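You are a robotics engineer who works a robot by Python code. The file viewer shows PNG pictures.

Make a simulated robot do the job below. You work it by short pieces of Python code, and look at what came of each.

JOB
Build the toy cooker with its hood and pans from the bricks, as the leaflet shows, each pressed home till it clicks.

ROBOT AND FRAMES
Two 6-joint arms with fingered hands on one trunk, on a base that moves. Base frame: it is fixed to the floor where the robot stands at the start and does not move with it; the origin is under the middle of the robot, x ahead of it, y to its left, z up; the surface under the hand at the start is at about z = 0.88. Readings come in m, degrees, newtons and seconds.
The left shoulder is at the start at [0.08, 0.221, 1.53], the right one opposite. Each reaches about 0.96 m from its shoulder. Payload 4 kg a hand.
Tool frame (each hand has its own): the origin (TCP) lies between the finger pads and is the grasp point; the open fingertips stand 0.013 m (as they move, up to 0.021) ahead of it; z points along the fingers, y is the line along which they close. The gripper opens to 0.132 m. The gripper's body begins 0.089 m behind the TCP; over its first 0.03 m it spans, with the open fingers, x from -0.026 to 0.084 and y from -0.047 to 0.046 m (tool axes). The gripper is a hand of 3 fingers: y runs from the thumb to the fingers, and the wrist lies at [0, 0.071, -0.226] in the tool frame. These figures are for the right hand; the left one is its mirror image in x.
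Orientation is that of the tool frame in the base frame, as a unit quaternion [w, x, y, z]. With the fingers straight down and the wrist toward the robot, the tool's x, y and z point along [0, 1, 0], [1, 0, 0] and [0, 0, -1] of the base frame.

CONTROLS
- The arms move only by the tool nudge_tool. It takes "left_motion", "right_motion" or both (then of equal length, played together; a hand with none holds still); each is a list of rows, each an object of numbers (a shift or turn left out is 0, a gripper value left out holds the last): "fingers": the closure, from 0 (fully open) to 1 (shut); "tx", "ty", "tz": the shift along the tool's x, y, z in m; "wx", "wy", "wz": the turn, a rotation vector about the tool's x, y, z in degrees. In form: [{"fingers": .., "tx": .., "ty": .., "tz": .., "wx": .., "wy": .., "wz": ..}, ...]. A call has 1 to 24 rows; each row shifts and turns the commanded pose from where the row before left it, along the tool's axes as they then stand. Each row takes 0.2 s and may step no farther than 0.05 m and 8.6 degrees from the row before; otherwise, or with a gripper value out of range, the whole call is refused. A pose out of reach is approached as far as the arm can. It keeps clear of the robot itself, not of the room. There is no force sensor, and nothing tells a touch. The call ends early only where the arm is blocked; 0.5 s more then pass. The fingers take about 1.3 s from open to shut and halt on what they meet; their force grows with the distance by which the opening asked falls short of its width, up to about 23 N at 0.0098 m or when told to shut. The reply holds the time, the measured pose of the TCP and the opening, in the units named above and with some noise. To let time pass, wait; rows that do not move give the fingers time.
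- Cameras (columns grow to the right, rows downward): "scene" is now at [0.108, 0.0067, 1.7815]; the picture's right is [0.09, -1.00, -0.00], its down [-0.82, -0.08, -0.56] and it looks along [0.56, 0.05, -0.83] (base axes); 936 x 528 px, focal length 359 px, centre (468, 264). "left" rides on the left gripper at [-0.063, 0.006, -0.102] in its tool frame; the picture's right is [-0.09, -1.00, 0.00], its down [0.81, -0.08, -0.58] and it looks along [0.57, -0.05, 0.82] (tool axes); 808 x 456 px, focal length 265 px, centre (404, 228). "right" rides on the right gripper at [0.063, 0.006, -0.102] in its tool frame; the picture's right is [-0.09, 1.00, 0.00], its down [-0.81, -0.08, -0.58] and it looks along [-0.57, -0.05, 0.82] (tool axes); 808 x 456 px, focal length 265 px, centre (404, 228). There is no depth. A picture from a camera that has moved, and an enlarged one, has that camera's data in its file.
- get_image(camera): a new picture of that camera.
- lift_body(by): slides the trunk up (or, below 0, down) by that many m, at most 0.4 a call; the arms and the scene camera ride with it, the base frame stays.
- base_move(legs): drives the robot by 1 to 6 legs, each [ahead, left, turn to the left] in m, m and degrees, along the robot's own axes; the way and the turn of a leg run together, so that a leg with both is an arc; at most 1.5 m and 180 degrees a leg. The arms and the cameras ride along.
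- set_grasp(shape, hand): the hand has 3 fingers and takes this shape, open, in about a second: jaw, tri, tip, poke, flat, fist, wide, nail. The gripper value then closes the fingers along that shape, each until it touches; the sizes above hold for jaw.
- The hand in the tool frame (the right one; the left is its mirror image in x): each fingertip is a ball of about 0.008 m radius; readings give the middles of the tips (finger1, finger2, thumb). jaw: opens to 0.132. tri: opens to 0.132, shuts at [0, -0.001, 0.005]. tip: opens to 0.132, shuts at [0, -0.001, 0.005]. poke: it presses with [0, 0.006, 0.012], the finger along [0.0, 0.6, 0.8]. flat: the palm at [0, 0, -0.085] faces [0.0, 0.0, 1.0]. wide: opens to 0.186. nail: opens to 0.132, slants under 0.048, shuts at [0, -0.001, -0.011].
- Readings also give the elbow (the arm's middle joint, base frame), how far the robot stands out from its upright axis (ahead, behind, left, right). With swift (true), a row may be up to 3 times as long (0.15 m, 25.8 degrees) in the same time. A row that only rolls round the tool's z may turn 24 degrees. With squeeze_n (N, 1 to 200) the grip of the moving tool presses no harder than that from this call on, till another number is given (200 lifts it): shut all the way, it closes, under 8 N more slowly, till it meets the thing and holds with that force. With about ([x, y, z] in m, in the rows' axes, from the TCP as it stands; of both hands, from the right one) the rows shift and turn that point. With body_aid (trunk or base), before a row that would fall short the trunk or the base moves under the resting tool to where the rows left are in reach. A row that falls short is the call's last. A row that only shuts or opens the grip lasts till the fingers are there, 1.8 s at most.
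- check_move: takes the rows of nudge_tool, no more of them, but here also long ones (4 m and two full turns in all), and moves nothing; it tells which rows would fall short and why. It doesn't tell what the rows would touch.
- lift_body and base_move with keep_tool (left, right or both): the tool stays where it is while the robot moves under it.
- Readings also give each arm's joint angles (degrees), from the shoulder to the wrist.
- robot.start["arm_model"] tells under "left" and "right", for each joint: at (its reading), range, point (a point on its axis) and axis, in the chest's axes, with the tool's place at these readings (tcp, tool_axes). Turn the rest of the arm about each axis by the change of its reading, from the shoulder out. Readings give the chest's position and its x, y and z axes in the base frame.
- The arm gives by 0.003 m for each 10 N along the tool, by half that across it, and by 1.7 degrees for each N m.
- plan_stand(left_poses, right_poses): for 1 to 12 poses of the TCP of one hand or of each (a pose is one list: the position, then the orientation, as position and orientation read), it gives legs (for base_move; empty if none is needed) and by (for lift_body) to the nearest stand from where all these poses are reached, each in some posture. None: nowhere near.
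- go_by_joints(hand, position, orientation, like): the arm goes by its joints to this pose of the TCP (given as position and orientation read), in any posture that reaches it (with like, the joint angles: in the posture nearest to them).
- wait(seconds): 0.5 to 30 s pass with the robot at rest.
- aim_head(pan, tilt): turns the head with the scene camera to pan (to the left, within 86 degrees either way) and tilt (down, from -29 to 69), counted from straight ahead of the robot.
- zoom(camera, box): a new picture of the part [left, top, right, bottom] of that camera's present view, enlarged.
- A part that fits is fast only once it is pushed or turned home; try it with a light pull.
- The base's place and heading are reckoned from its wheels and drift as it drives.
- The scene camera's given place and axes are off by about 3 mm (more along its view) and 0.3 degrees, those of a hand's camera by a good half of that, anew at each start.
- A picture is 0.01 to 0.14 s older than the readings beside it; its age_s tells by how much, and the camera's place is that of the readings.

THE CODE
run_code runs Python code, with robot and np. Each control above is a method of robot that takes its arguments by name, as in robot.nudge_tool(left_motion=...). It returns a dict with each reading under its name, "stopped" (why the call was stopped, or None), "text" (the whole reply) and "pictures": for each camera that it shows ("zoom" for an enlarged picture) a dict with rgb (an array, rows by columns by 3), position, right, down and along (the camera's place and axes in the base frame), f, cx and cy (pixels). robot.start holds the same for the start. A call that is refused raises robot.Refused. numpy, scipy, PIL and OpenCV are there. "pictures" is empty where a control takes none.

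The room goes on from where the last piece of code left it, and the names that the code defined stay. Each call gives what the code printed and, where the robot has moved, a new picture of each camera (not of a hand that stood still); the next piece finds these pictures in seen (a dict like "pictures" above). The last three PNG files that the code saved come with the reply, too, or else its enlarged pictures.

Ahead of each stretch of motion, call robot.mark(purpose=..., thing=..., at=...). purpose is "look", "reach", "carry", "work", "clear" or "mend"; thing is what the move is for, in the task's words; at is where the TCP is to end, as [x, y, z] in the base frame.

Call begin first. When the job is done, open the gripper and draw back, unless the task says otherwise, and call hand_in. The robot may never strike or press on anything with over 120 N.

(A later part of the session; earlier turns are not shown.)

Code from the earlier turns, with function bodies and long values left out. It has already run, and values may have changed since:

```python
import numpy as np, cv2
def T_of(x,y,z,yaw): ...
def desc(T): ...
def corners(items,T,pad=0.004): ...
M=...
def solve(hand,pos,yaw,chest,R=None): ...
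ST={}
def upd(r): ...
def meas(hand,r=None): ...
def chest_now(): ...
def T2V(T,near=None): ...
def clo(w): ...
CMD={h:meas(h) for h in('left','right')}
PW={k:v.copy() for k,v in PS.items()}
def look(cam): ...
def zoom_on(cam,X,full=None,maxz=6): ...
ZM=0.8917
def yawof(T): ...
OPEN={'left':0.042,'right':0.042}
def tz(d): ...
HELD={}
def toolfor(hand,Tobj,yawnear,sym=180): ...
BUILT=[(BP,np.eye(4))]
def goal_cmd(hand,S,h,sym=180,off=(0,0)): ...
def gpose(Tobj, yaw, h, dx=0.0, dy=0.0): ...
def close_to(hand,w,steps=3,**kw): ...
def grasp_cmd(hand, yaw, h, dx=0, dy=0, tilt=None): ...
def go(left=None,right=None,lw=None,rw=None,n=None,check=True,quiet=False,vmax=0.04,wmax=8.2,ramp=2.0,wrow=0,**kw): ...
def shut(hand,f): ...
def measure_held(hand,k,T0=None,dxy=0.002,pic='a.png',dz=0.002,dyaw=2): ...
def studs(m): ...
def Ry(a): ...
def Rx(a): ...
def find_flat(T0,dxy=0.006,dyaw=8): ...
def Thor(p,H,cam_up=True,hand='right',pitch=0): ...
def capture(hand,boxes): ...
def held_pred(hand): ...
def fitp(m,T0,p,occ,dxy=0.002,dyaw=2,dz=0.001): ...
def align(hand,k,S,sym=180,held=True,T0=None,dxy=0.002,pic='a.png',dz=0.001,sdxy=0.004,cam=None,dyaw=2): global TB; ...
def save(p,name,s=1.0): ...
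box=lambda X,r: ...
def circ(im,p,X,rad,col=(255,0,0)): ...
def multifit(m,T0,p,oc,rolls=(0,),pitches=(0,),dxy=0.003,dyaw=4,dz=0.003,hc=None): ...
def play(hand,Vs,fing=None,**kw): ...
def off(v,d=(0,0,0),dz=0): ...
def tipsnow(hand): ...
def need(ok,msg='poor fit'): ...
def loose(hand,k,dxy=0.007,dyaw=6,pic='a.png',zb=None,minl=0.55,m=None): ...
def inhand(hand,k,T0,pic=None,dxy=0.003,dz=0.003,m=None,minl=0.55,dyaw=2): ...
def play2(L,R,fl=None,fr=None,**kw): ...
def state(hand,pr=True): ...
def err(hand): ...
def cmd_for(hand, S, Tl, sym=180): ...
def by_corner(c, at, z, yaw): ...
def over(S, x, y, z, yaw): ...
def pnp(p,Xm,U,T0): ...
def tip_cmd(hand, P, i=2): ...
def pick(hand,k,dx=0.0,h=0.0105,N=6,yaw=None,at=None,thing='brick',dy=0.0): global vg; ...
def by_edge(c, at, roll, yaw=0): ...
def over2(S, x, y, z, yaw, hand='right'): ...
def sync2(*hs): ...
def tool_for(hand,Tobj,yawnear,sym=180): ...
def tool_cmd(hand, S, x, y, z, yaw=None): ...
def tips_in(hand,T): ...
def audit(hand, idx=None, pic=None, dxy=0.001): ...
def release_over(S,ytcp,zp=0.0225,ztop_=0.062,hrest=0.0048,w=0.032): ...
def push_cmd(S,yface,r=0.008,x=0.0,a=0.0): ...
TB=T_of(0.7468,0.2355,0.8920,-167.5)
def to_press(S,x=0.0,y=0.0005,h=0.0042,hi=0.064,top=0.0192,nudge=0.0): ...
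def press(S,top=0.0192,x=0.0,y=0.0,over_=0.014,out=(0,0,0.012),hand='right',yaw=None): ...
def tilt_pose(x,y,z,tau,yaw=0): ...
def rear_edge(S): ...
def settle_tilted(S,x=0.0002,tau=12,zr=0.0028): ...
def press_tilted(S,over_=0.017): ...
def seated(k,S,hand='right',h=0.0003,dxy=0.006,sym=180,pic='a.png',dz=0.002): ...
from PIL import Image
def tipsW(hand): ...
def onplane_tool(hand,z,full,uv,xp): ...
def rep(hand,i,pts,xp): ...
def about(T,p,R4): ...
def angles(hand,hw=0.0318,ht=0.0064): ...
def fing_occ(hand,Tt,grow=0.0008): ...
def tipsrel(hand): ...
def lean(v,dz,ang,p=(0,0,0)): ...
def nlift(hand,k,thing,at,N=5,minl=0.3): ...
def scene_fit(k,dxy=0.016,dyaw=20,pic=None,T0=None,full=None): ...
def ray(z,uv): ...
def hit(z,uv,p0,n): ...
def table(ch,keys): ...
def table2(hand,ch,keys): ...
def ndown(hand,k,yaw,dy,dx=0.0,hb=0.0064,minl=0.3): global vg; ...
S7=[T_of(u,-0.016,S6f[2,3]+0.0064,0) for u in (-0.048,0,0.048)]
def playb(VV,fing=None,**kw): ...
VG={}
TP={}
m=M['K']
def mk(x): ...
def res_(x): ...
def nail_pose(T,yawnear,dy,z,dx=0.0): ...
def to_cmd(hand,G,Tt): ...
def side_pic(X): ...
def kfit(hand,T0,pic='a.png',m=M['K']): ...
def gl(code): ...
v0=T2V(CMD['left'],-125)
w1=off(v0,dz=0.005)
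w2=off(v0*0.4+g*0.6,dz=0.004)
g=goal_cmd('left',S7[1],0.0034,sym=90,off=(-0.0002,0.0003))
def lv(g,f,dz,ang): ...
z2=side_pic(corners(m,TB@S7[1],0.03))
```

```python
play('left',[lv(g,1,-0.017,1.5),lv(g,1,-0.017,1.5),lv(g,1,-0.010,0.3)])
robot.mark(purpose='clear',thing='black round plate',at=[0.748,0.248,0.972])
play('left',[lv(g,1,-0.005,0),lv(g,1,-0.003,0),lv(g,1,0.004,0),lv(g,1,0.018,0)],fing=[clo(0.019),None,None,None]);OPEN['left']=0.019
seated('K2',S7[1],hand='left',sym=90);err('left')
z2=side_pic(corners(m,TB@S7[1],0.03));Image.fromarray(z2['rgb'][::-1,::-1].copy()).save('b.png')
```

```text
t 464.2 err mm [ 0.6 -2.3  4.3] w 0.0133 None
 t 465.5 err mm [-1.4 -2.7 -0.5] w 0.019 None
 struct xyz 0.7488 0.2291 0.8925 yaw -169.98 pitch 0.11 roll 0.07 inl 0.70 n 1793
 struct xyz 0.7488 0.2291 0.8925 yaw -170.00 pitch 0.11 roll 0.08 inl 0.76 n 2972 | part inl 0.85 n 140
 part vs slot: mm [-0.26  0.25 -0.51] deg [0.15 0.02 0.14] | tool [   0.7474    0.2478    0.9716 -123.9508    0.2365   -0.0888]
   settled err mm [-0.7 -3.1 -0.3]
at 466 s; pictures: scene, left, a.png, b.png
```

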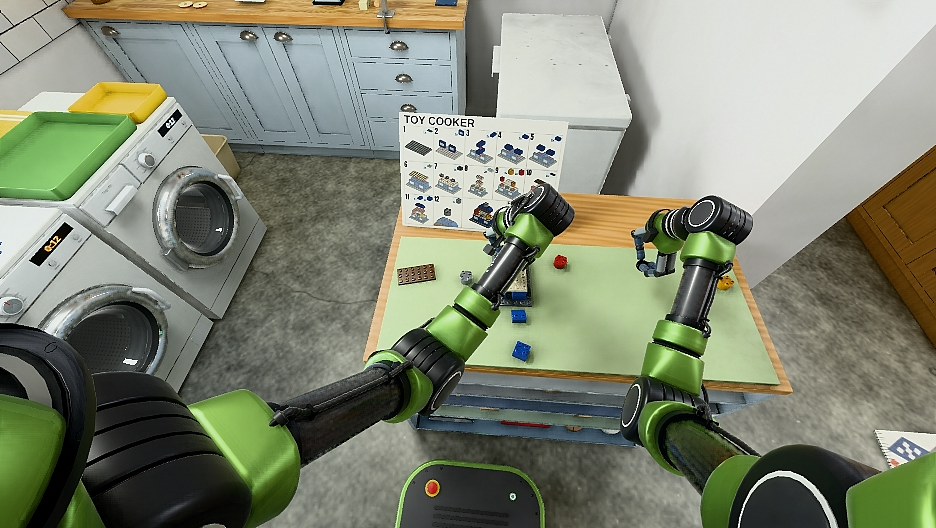

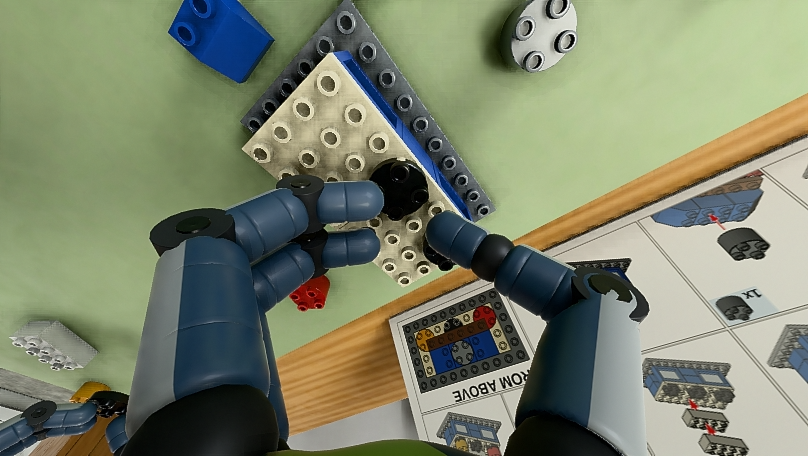

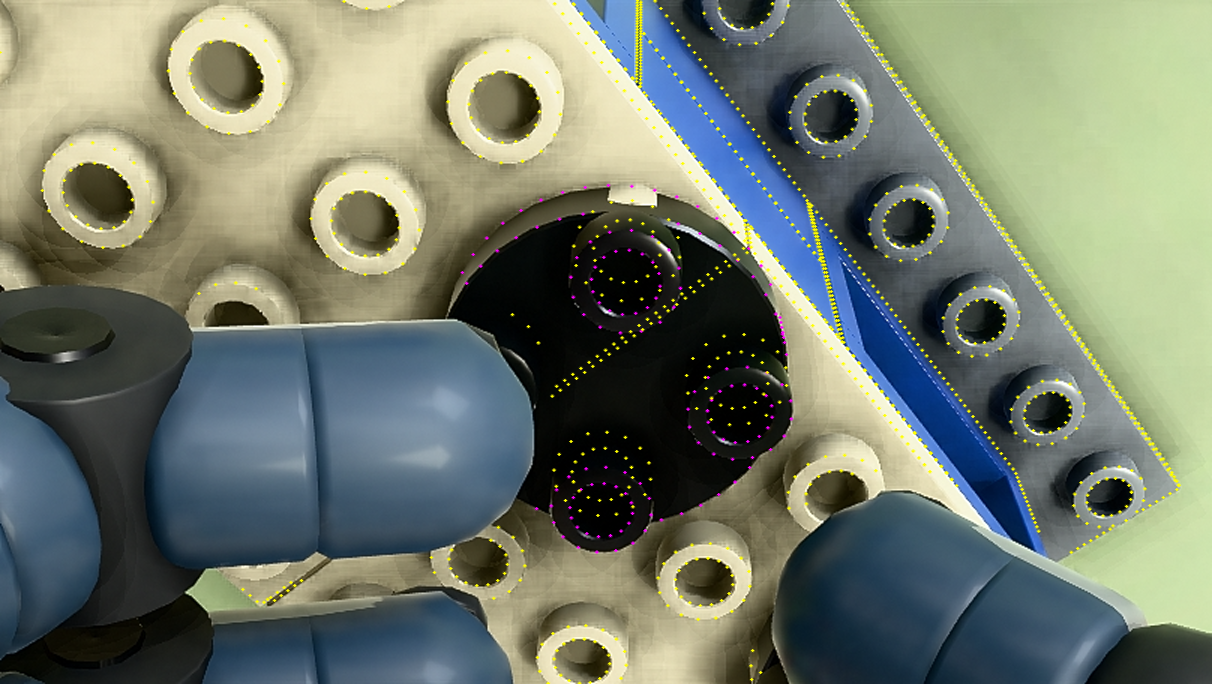

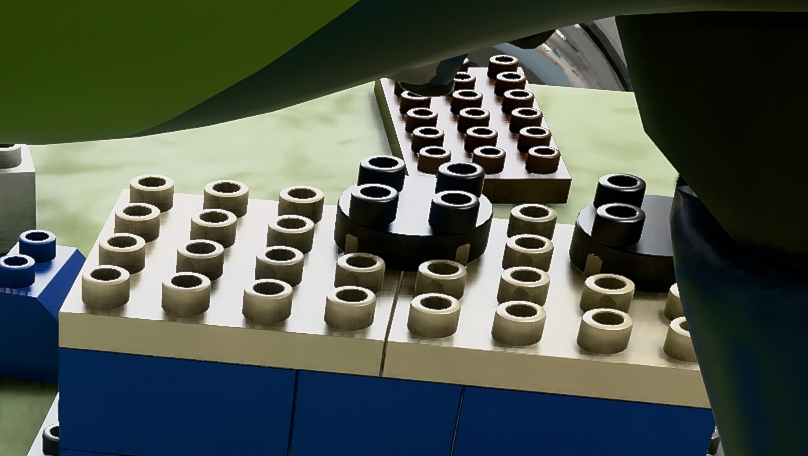

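```python
BUILT.append((M['K'],S7[1]))
TP['right']=inhand('right','K3',meas('right')@HELD['right'],pic='c.png',dxy=0.002,dz=0.002,minl=0.3)
vr=toolfor('right',TB@S7[2]@tz(0.011),-125,sym=90);print(vr)
r0=T2V(CMD['right'],-150);l0=T2V(CMD['left'],-125)
vl=np.array([0.612,0.415,0.965,-110,0,0]);l1=l0*0.5+vl*0.5;l1[2]=0.978
r1=r0*0.25+vr*0.75;r1[2]=0.978
robot.mark(purpose='carry',thing='third black round plate',at=[float(vr[0]),float(vr[1]),0.95])
go(left=[l1,vl],right=[r1,vr])
align('right','K3',S7[2],sym=90,dxy=0.002,sdxy=0.005);err('right');print(desc(HELD['right']))
```

```text
world xyz 0.7955 -0.0690 0.9638 yaw -17.70 pitch 0.96 roll 0.12 | tool xyz 0.0002 0.0029 0.0093 yaw -44.24 pitch -0.54 roll -179.99 inl 0.69 [[11.4, 13.6, -9.9], [-11.7, 13.4, -9.7], [-0.6, -15.1, -11.0]]
[   0.69999944    0.23905648    0.96304085 -124.23550523    0.02397374   -0.65858744]
 t 468.9 left 10 rows; meas [   0.6118    0.4139    0.9646 -110.0359    0.1128   -0.0199] err mm [-0.2 -1.1 -0.4] w 0.019 chest z 1.4202
 t 468.9 right 10 rows; meas [   0.6994    0.24      0.96   -124.1886    0.0085   -0.3622] err mm [-0.6  0.9 -3. ] w 0.0087 chest z 1.4202
 in-hand change [ 0.14 -0.16  0.39 -0.41  1.31  0.93]
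 struct xyz 0.7472 0.2309 0.8917 yaw -169.83 pitch 0.00 roll 0.09 inl 0.81 n 1926 | part inl 0.80 n 94
 part vs slot: mm [-0.54  0.4   9.04] deg [ 0.4  -1.35  0.71] | tool [   0.6989    0.2406    0.96   -124.286     0.0028   -0.5056]
   settled err mm [-1.1  1.5 -3.1]
xyz 0.0004 0.0029 0.0089 yaw -45.16 pitch -1.85 roll 179.61
at 469 s; pictures: scene, right, left, c.png, a.png
```

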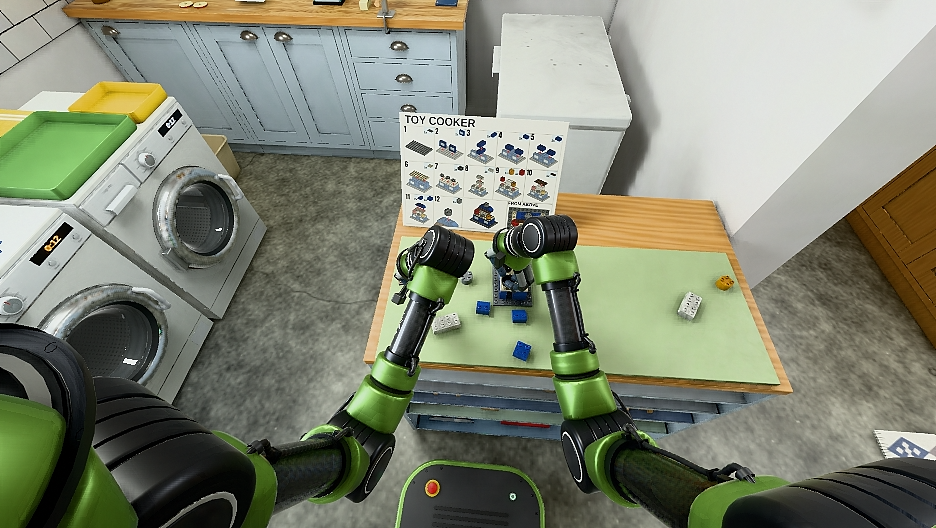

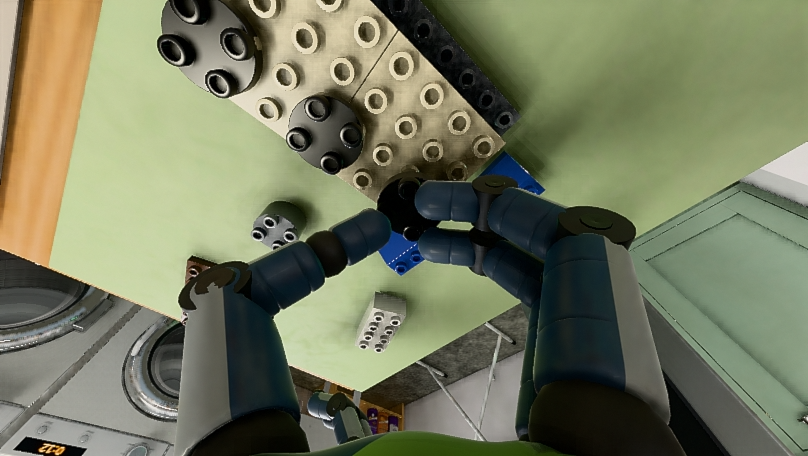

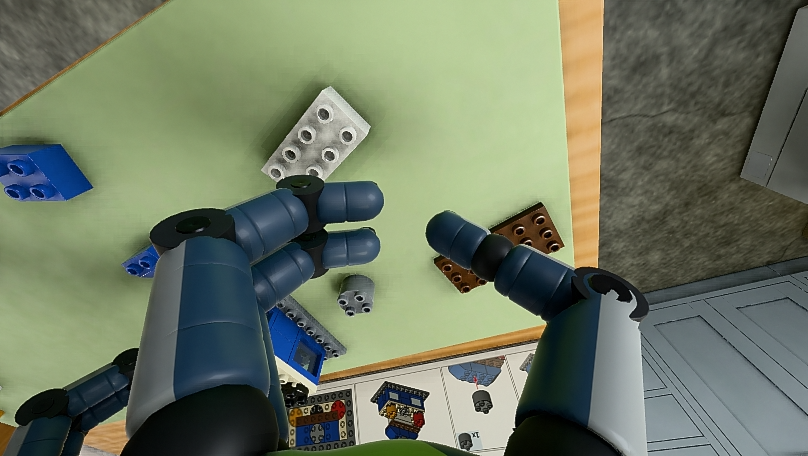

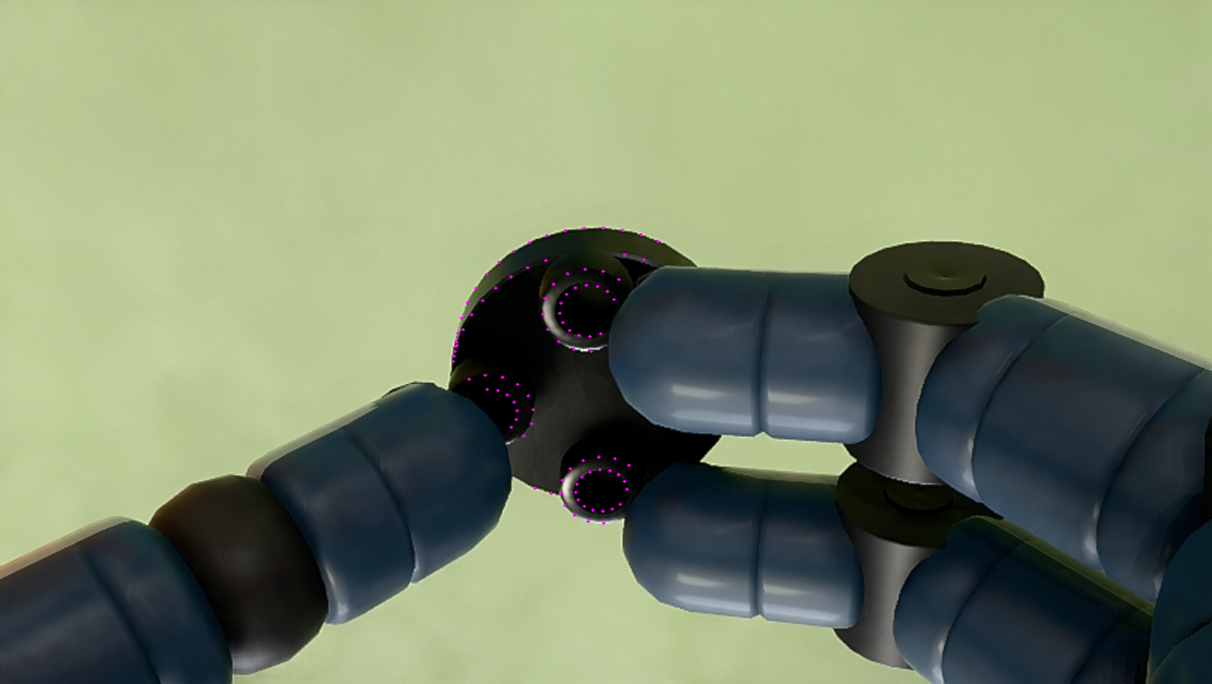

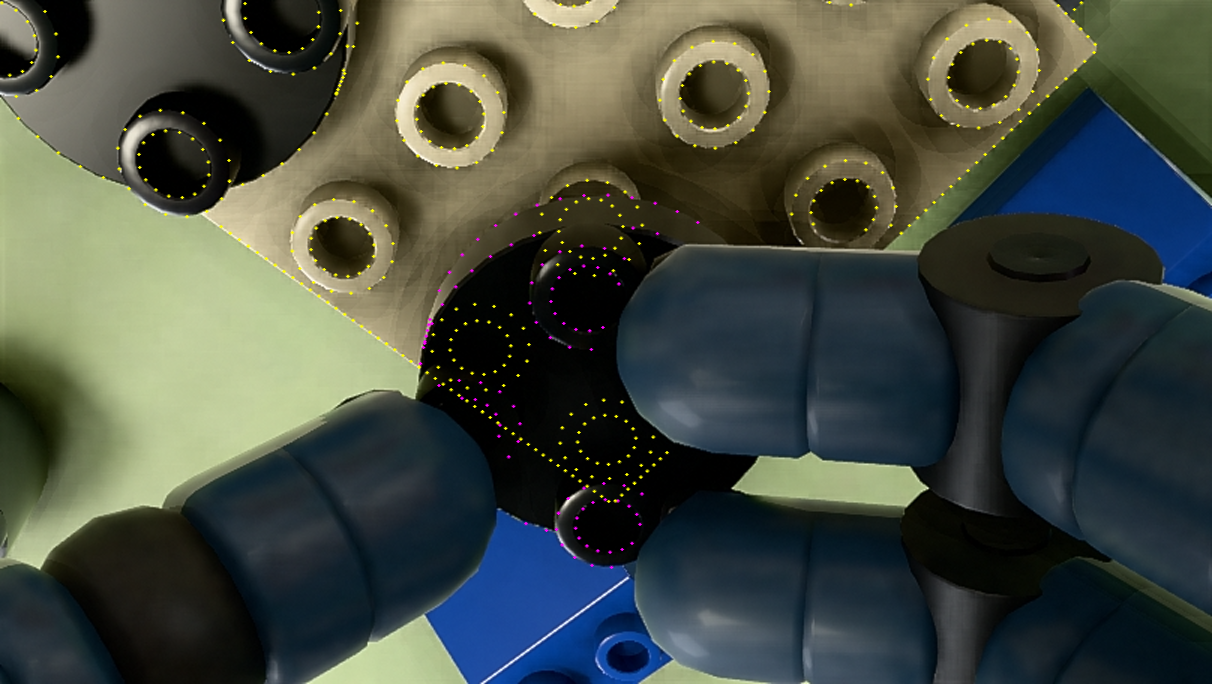

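```python
g=goal_cmd('right',S7[2],0.0042,sym=90,off=(0.0003,-0.0004))
play('right',[off(g,dz=0.002),g])
align('right','K3',S7[2],sym=90,dxy=0.001,sdxy=0.002,dz=0.002);err('right');tipsrel('right')
```

```text
t 469.7 err mm [-0.8 -0.5 -1.6] w 0.0098 None
 in-hand change [ 0.26 -0.22 -0.05  3.13 -5.32 -0.28]
 struct xyz 0.7469 0.2300 0.8913 yaw -169.77 pitch -0.00 roll 0.11 inl 0.82 n 2223 | part inl 0.83 n 94
 part vs slot: mm [0.77 0.51 5.22] deg [-3.37  5.4  -0.09] | tool [   0.6969    0.2394    0.9558 -124.7459    0.8531   -1.8135]
   settled err mm [-1.9 -0.2 -2.4]
   tips from part origin, tool axes, height mm [[11.4, 11.9, 18.7], [-12.7, 9.9, 17.5], [-1.1, -16.7, 21.7]]
at 470 s; pictures: scene, right, a.png
```

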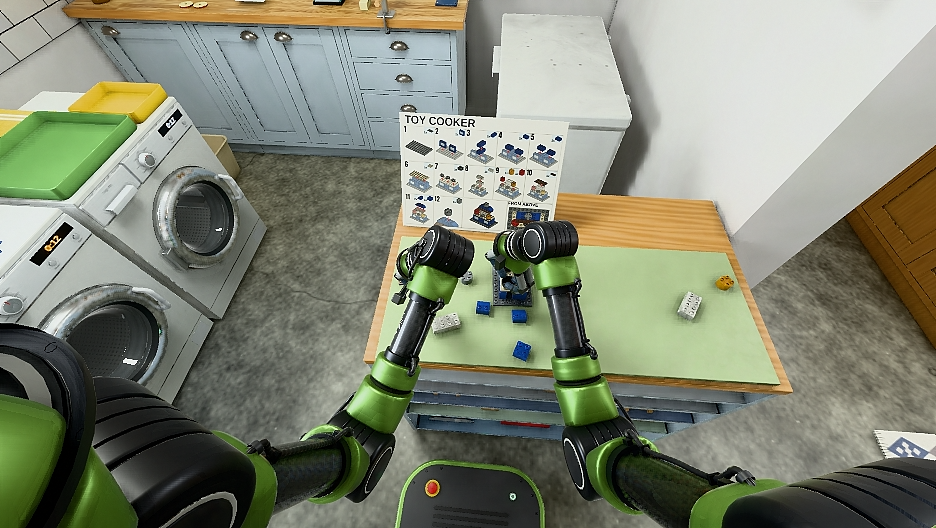

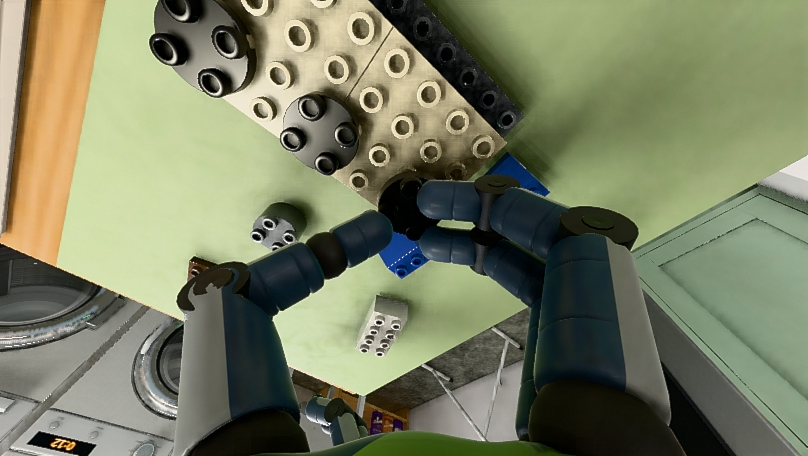

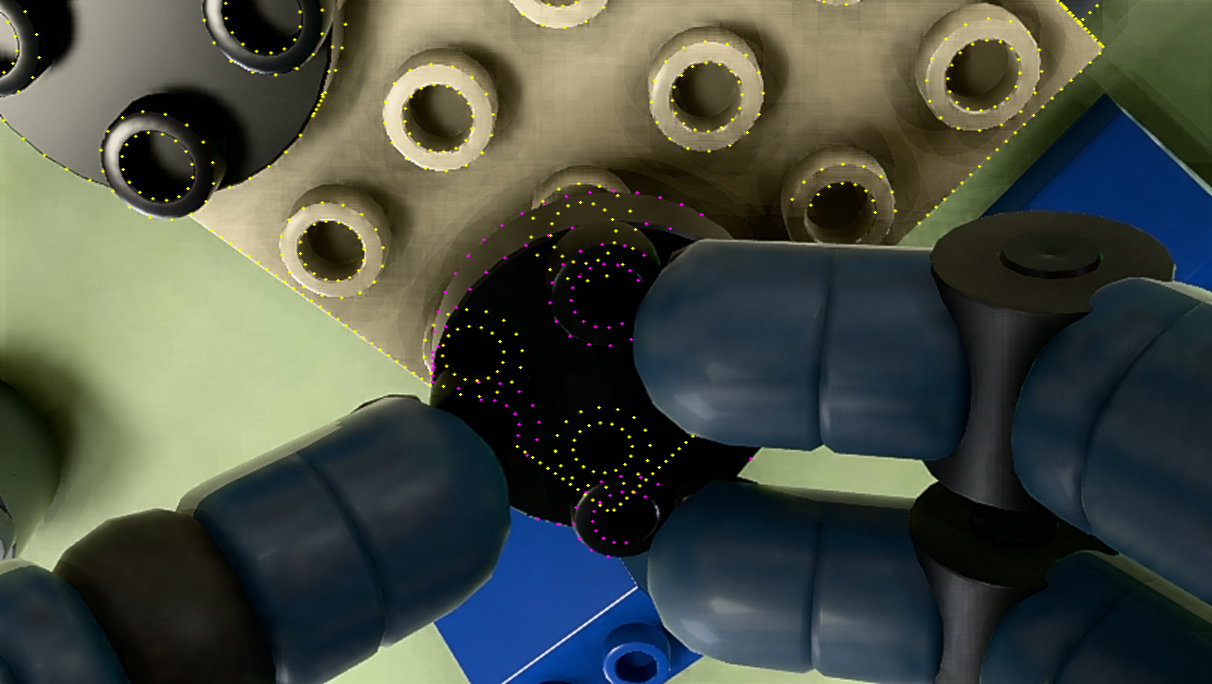

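```python
robot.mark(purpose='work',thing='third black round plate',at=[0.698,0.24,0.950])
g=off(g,(TB@S7[2])[:3,:3]@np.array([-0.0006,-0.0011,0]))
play('right',[g,off(g,dz=-0.002),off(g,dz=-0.004)])
align('right','K3',S7[2],sym=90,dxy=0.001,sdxy=0.002,dz=0.002,T0=TB@S7[2]@T_of(0,0,0.003,180));err('right');tipsrel('right')
```

```text
t 470.8 err mm [-2.6  0.6 -0.4] w 0.0078 None
 in-hand change [-2.55 -3.32  2.38 -1.62  3.37 -4.72]
 struct xyz 0.7459 0.2295 0.8924 yaw -168.81 pitch -0.11 roll 0.04 inl 0.80 n 1859 | part inl 0.67 n 57
 part vs slot: mm [ 0.86 -0.34  3.89] deg [-1.85  1.89 -5.75] | tool [   0.6978    0.2426    0.9538 -124.7544    0.7868   -1.6981]
   settled err mm [-1.4  1.9 -0.5]
   tips from part origin, tool axes, height mm [[11.3, 2.2, 19.4], [-13.3, 2.2, 19.1], [-1.6, -17.9, 20.8]]
at 471 s; pictures: scene, right, a.png
```

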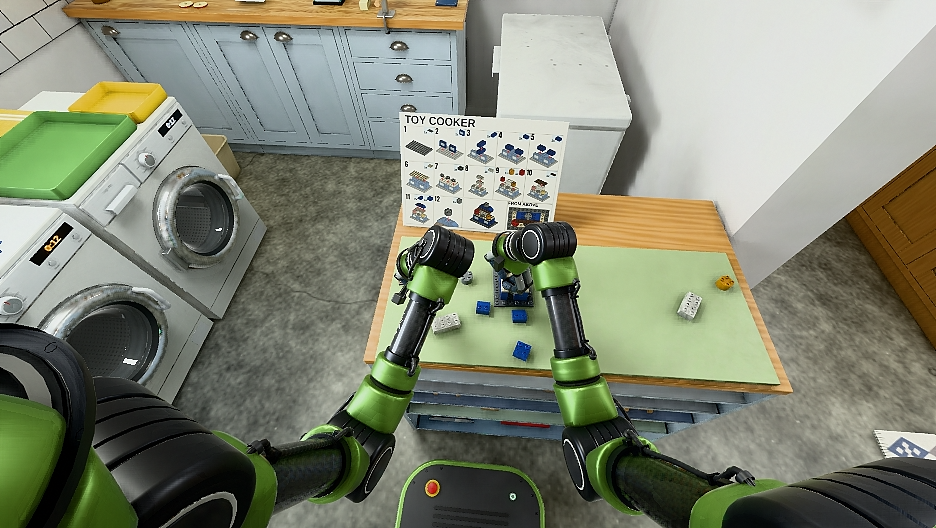

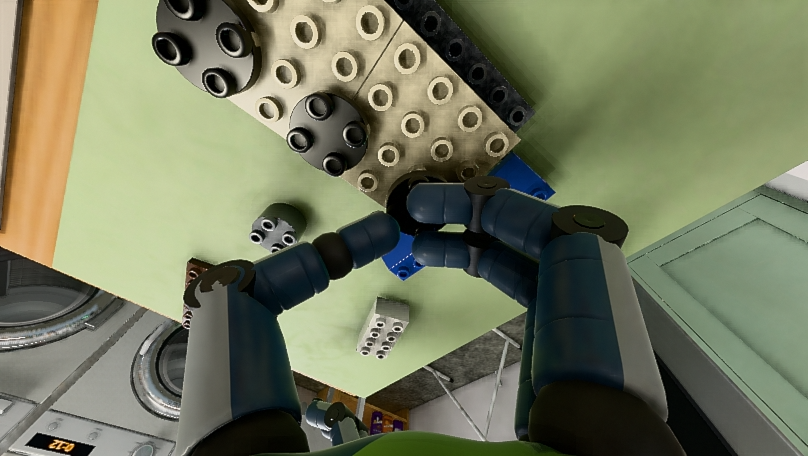

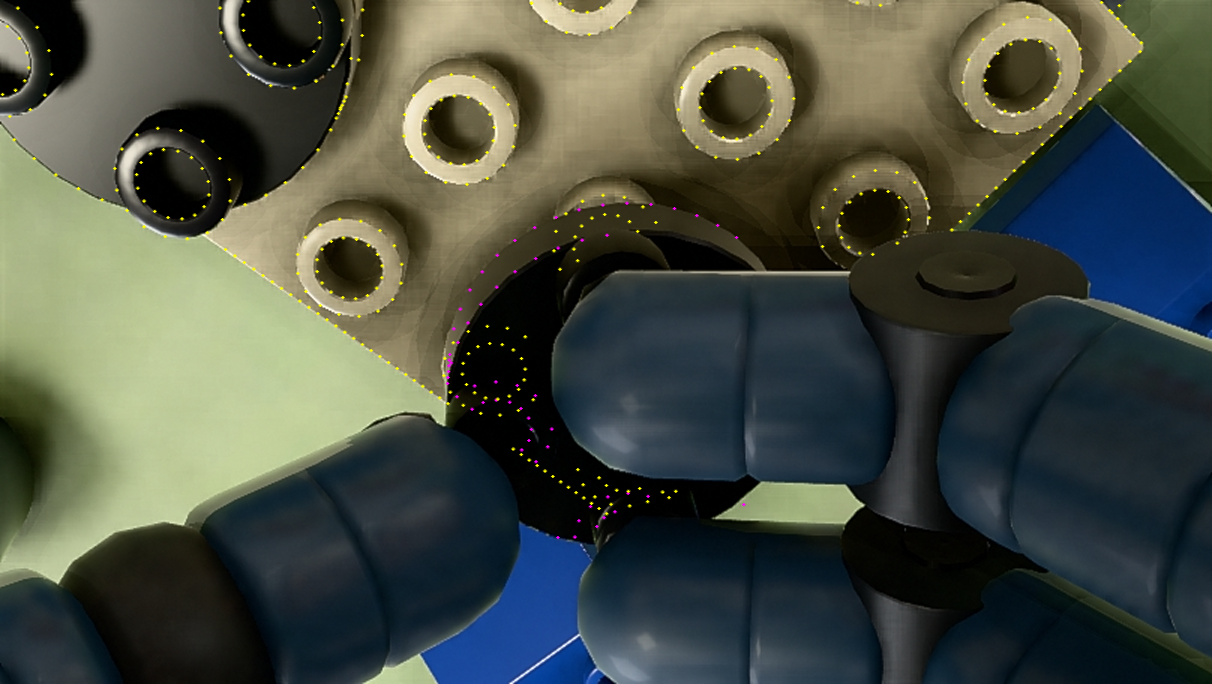

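```python
X=corners(m,TB@S7[2],0.02)
z1=zoom_on('left',X,look('left'));z2=zoom_on('scene',X,look('scene'))
Image.fromarray(z1['rgb'][::-1,::-1].copy()).save('a.png');Image.fromarray(z2['rgb']).save('b.png')
z3=zoom_on('right',corners(m,TB@S7[2],0.004),look('right'));Image.fromarray(np.clip((z3['rgb']/255.)**0.45*255,0,255).astype('uint8')).resize((1616,912),Image.BICUBIC).save('c.png')
```

```text
at 471 s; pictures: a.png, b.png, c.png
```

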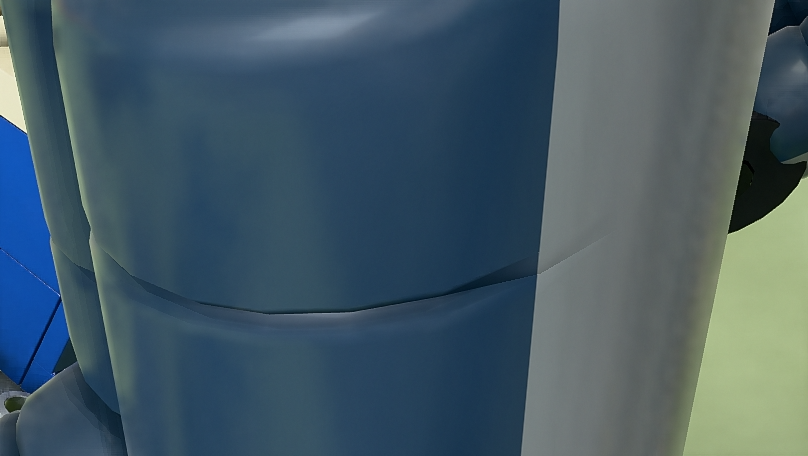

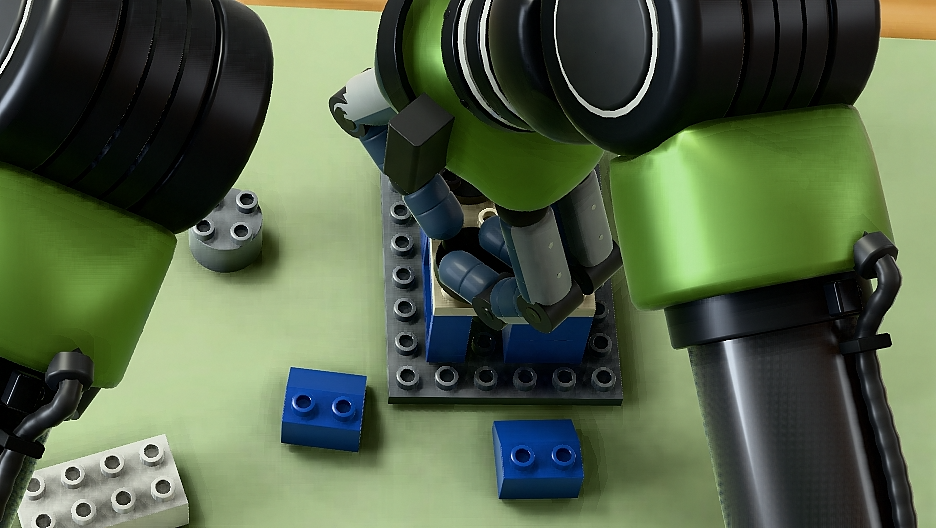

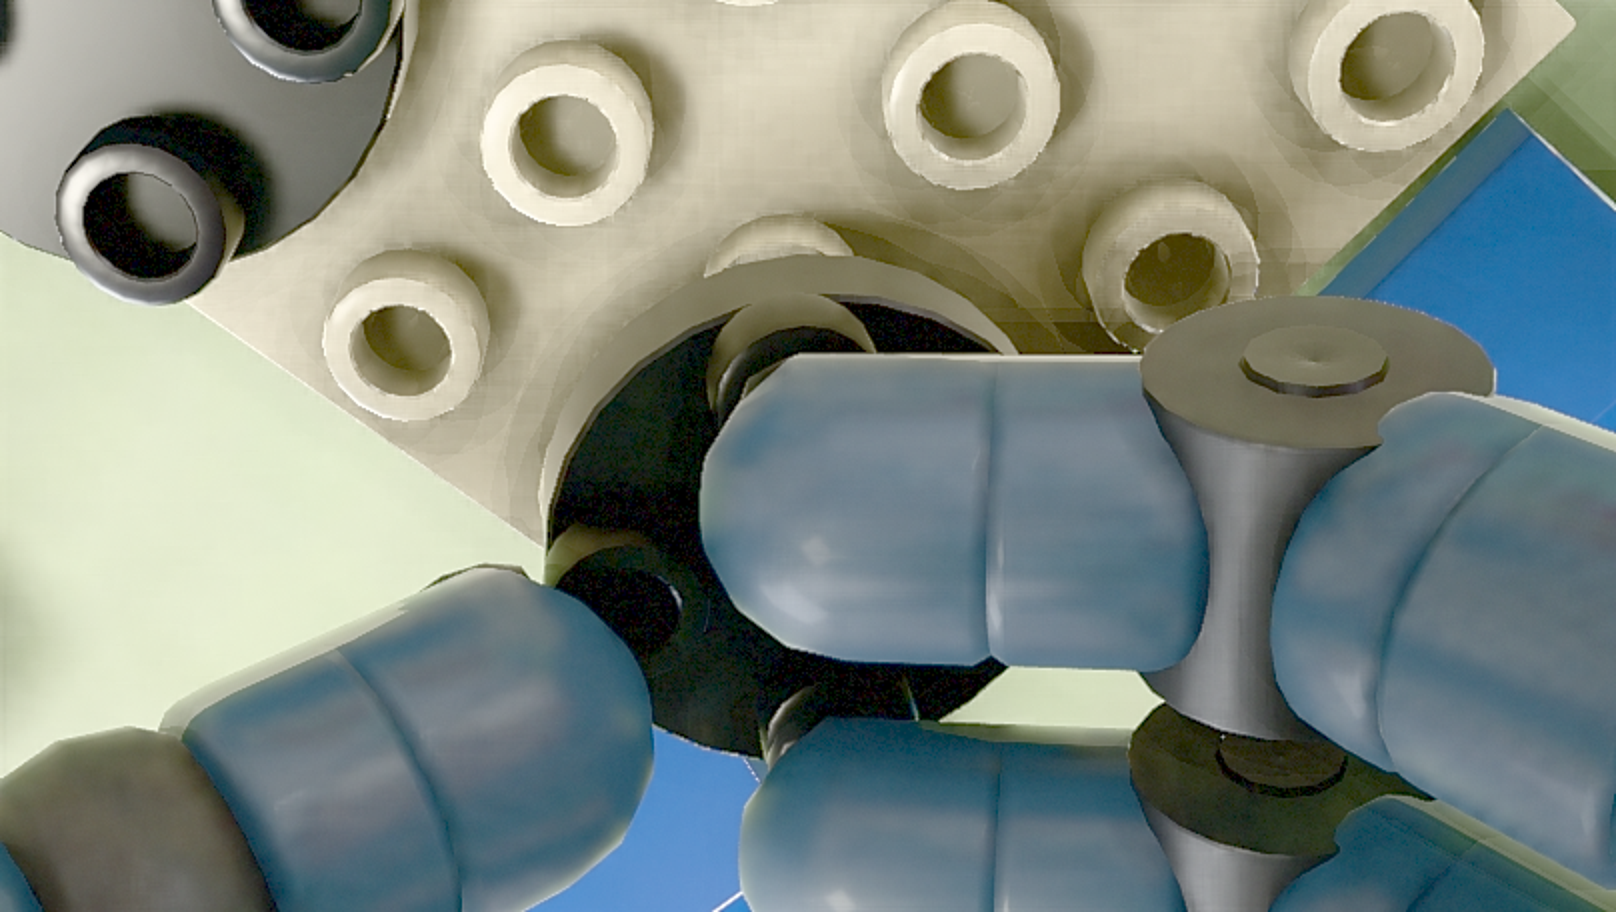

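```python
play('right',[lv(g,0.5,-0.008,0),lv(g,1,-0.013,-0.4),lv(g,1,-0.018,-0.8),lv(g,1,-0.018,-0.8)])
align('right','K3',S7[2],sym=90,dxy=0.001,sdxy=0.003,dz=0.002,T0=TB@S7[2]@T_of(0,0,0.0005,180));err('right');tipsrel('right')
```

```text
t 471.7 err mm [0.2 1.7 7.8] w 0.0078 None
 in-hand change [-1.39  0.28 -0.73 -1.82  2.81  8.1 ]
 struct xyz 0.7458 0.2274 0.8934 yaw -168.80 pitch -0.10 roll 0.14 inl 0.80 n 1811 | part inl 0.72 n 32
 part vs slot: mm [ 1.3  -1.34 -2.7 ] deg [ 0.62 -2.94  2.19] | tool [   0.6987    0.2415    0.9486 -124.9103   -0.3951    0.1361]
   settled err mm [-0.5  0.7  8.4]
   tips from part origin, tool axes, height mm [[11.8, -0.3, 20.8], [-12.1, -0.1, 22.2], [-0.4, -18.6, 21.5]]
at 472 s; pictures: scene, right, a.png
```

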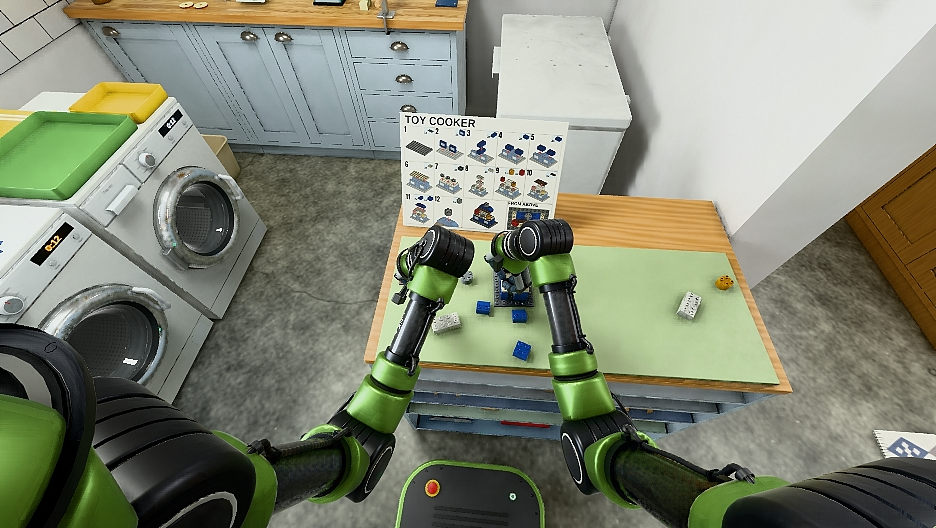

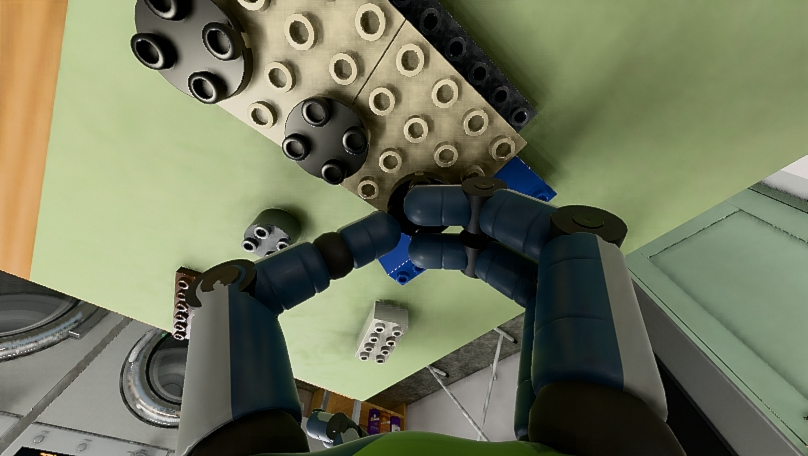

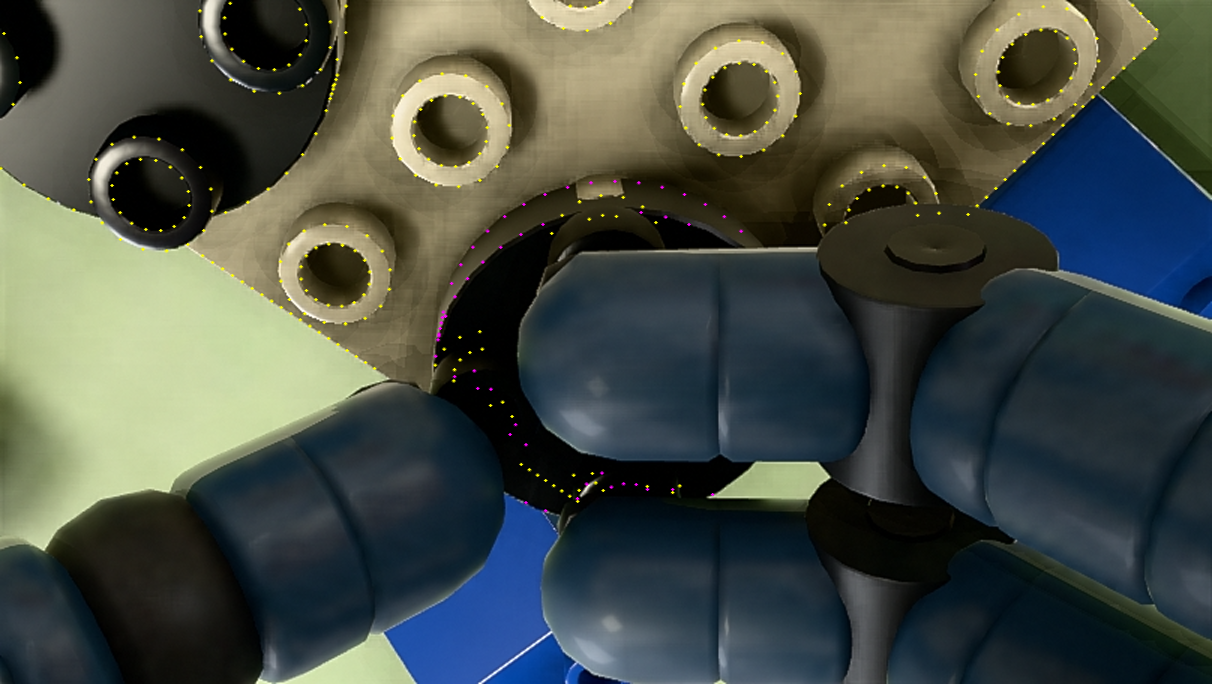

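```python
robot.mark(purpose='clear',thing='third black round plate',at=[0.698,0.241,0.972])
play('right',[lv(g,1,-0.010,-0.3),lv(g,1,-0.005,0),lv(g,1,-0.001,0),lv(g,1,0.005,0),lv(g,1,0.018,0)],fing=[None,clo(0.019),None,None,None]);OPEN['right']=0.019
seated('K3',S7[2],sym=90);err('right');print(ST['right_grip_width'])
```

```text
t 473.3 err mm [-1.1  1.2  0.6] w 0.019 None
 struct xyz 0.7447 0.2280 0.8921 yaw -168.86 pitch -0.05 roll 0.13 inl 0.78 n 1309
 struct xyz 0.7447 0.2280 0.8921 yaw -168.87 pitch -0.03 roll 0.11 inl 0.83 n 1925 | part inl 0.84 n 117
 part vs slot: mm [ 0.19 -0.15 -0.48] deg [ 0.04 -0.21 -0.19] | tool [   0.6973    0.2417    0.9758 -124.9218    0.0589    0.1654]
   settled err mm [-1.9  1.  -0.5]
0.019
at 473 s; pictures: scene, right, a.png
```

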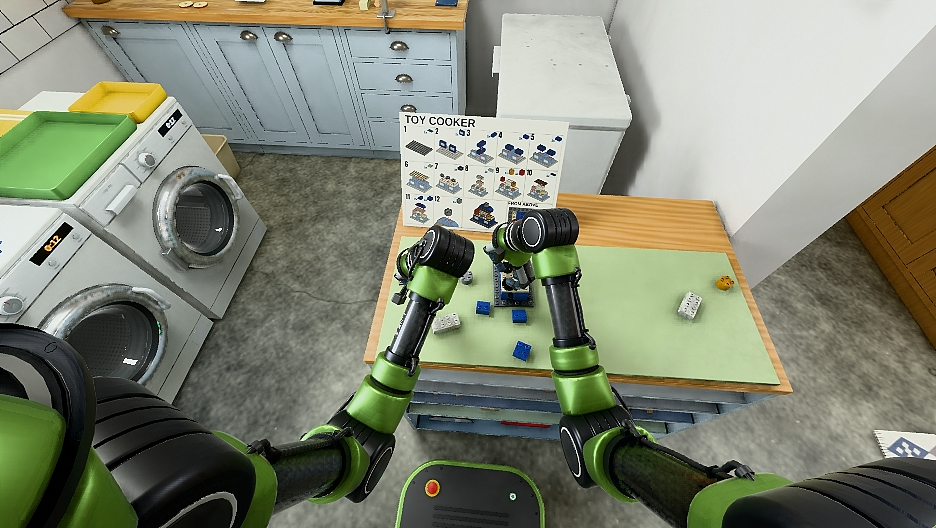

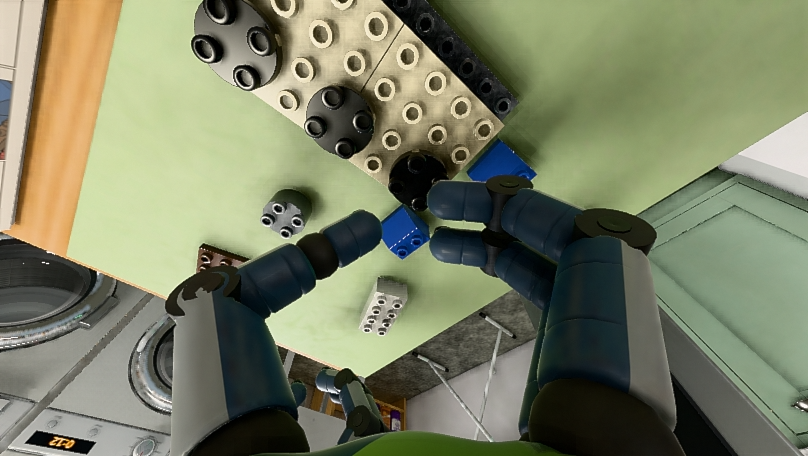

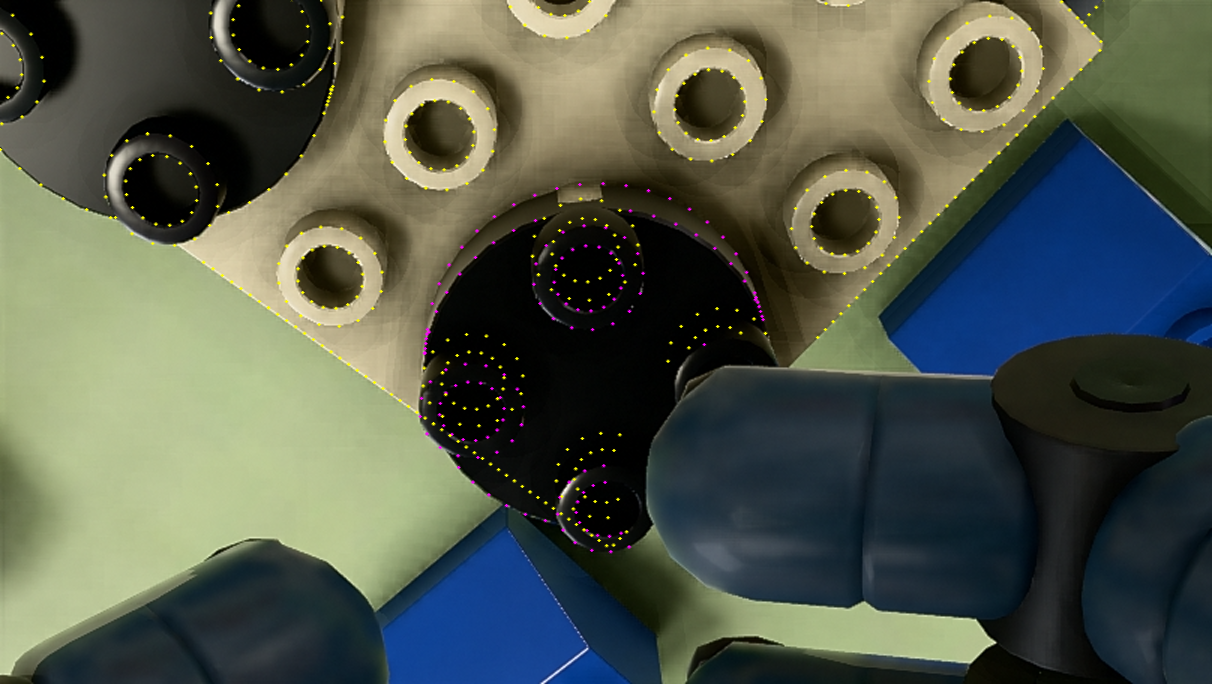

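```python
BUILT.append((M['K'],S7[2]))
z8=S7[0][2,3];S8=[T_of(0,0.016,z8,0),T_of(0,0.016,z8+0.0192,0)]
full=look('scene');scene_fit('Wh1',dxy=0.006,dyaw=4,full=full);PW['Wh1'][1,3]+=0.002
TL=loose('left','Wh2',dxy=0.007,dyaw=4,minl=0.4,pic='b.png')
vr=gpose(PW['Wh1'],yawof(PW['Wh1'])-135,0,dy=-0.004);vr[2]=ZM+0.0192+0.014
vl=gpose(PW['Wh2'],yawof(PW['Wh2'])-45,0,dy=-0.004);vl[2]=ZM+0.0192+0.014
robot.mark(purpose='reach',thing='white 2x4 bricks',at=[float(vl[0]),float(vl[1]),0.911])
r=upd(robot.lift_body(by=0.06,keep_tool='left'));print(r['stopped'],r['chest position'],r['right_position'],r['left_position']);sync2()
print(solve('right',vr[:3],vr[3],chest_now()),solve('left',vl[:3],vl[3],chest_now()))
r0=T2V(CMD['right'],-125);l0=T2V(CMD['left'],-110)
r2=r0*0.12+vr*0.88;r2[2]=0.955;l1=l0*0.5+vl*0.5;l1[2]=0.955
go(left=[l1,vl],right=[r2,vr])
TP['left']=loose('left','Wh2',dxy=0.004,dyaw=4,minl=0.4);VG['left']=grasp_cmd('left',yawof(TP['left'])-45,0.0190-0.005,dy=-0.0042);err('left')
TP['right']=loose('right','Wh1',dxy=0.006,dyaw=4,minl=0.4,pic='b.png');VG['right']=grasp_cmd('right',yawof(TP['right'])-135,0.0190-0.005,dy=-0.0042);err('right')
```

```text
Wh1 xyz 0.7505 -0.2019 0.8917 yaw -24.87 pitch -0.06 roll 0.10 inl 0.70
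  Wh2 xyz 0.5903 0.3642 0.8920 yaw -60.87 pitch 0.00 roll 0.00 | tool xyz -0.0040 0.0555 0.0719 yaw 40.77 pitch 0.17 roll 179.78 inl 0.76
None [0.1494, 0.2181, 1.4804] [0.6974, 0.2417, 1.0352] [0.6122, 0.4139, 0.9626]
(array([ 34.16359807,  17.90946014,  80.64349368,  29.93834961, -71.92191378, 129.60465345]), np.float64(42.395346553540946)) (array([ -27.85216017,    3.17630258,   99.93787265,  -41.06170836, -103.67131294,  -94.50301082]), np.float64(11.328687055858168))
 t 478.8 left 13 rows; meas [   0.591     0.3658    0.924  -105.8711    0.0158    0.1135] err mm [-0.4 -2.3 -0.9] w 0.019 chest z 1.4815
 t 478.8 right 13 rows; meas [   0.7563   -0.2024    0.9249 -159.7962   -0.1596   -0.0284] err mm [ 2.  -3.9  0. ] w 0.019 chest z 1.4815
  Wh2 xyz 0.5896 0.3641 0.8912 yaw -60.78 pitch 0.00 roll 0.00 | tool xyz -0.0002 0.0030 0.0331 yaw 44.83 pitch 0.02 roll -179.93 inl 0.75
   settled err mm [-0.8 -1.2 -0.6]
  Wh1 xyz 0.7497 -0.1987 0.8917 yaw -24.97 pitch -0.06 roll 0.10 | tool xyz -0.0042 0.0053 0.0340 yaw -44.81 pitch -0.17 roll -179.89 inl 0.80
   settled err mm [ 1.7 -2.2  0.8]
at 479 s; pictures: scene, right, left, a.png, b.png
```

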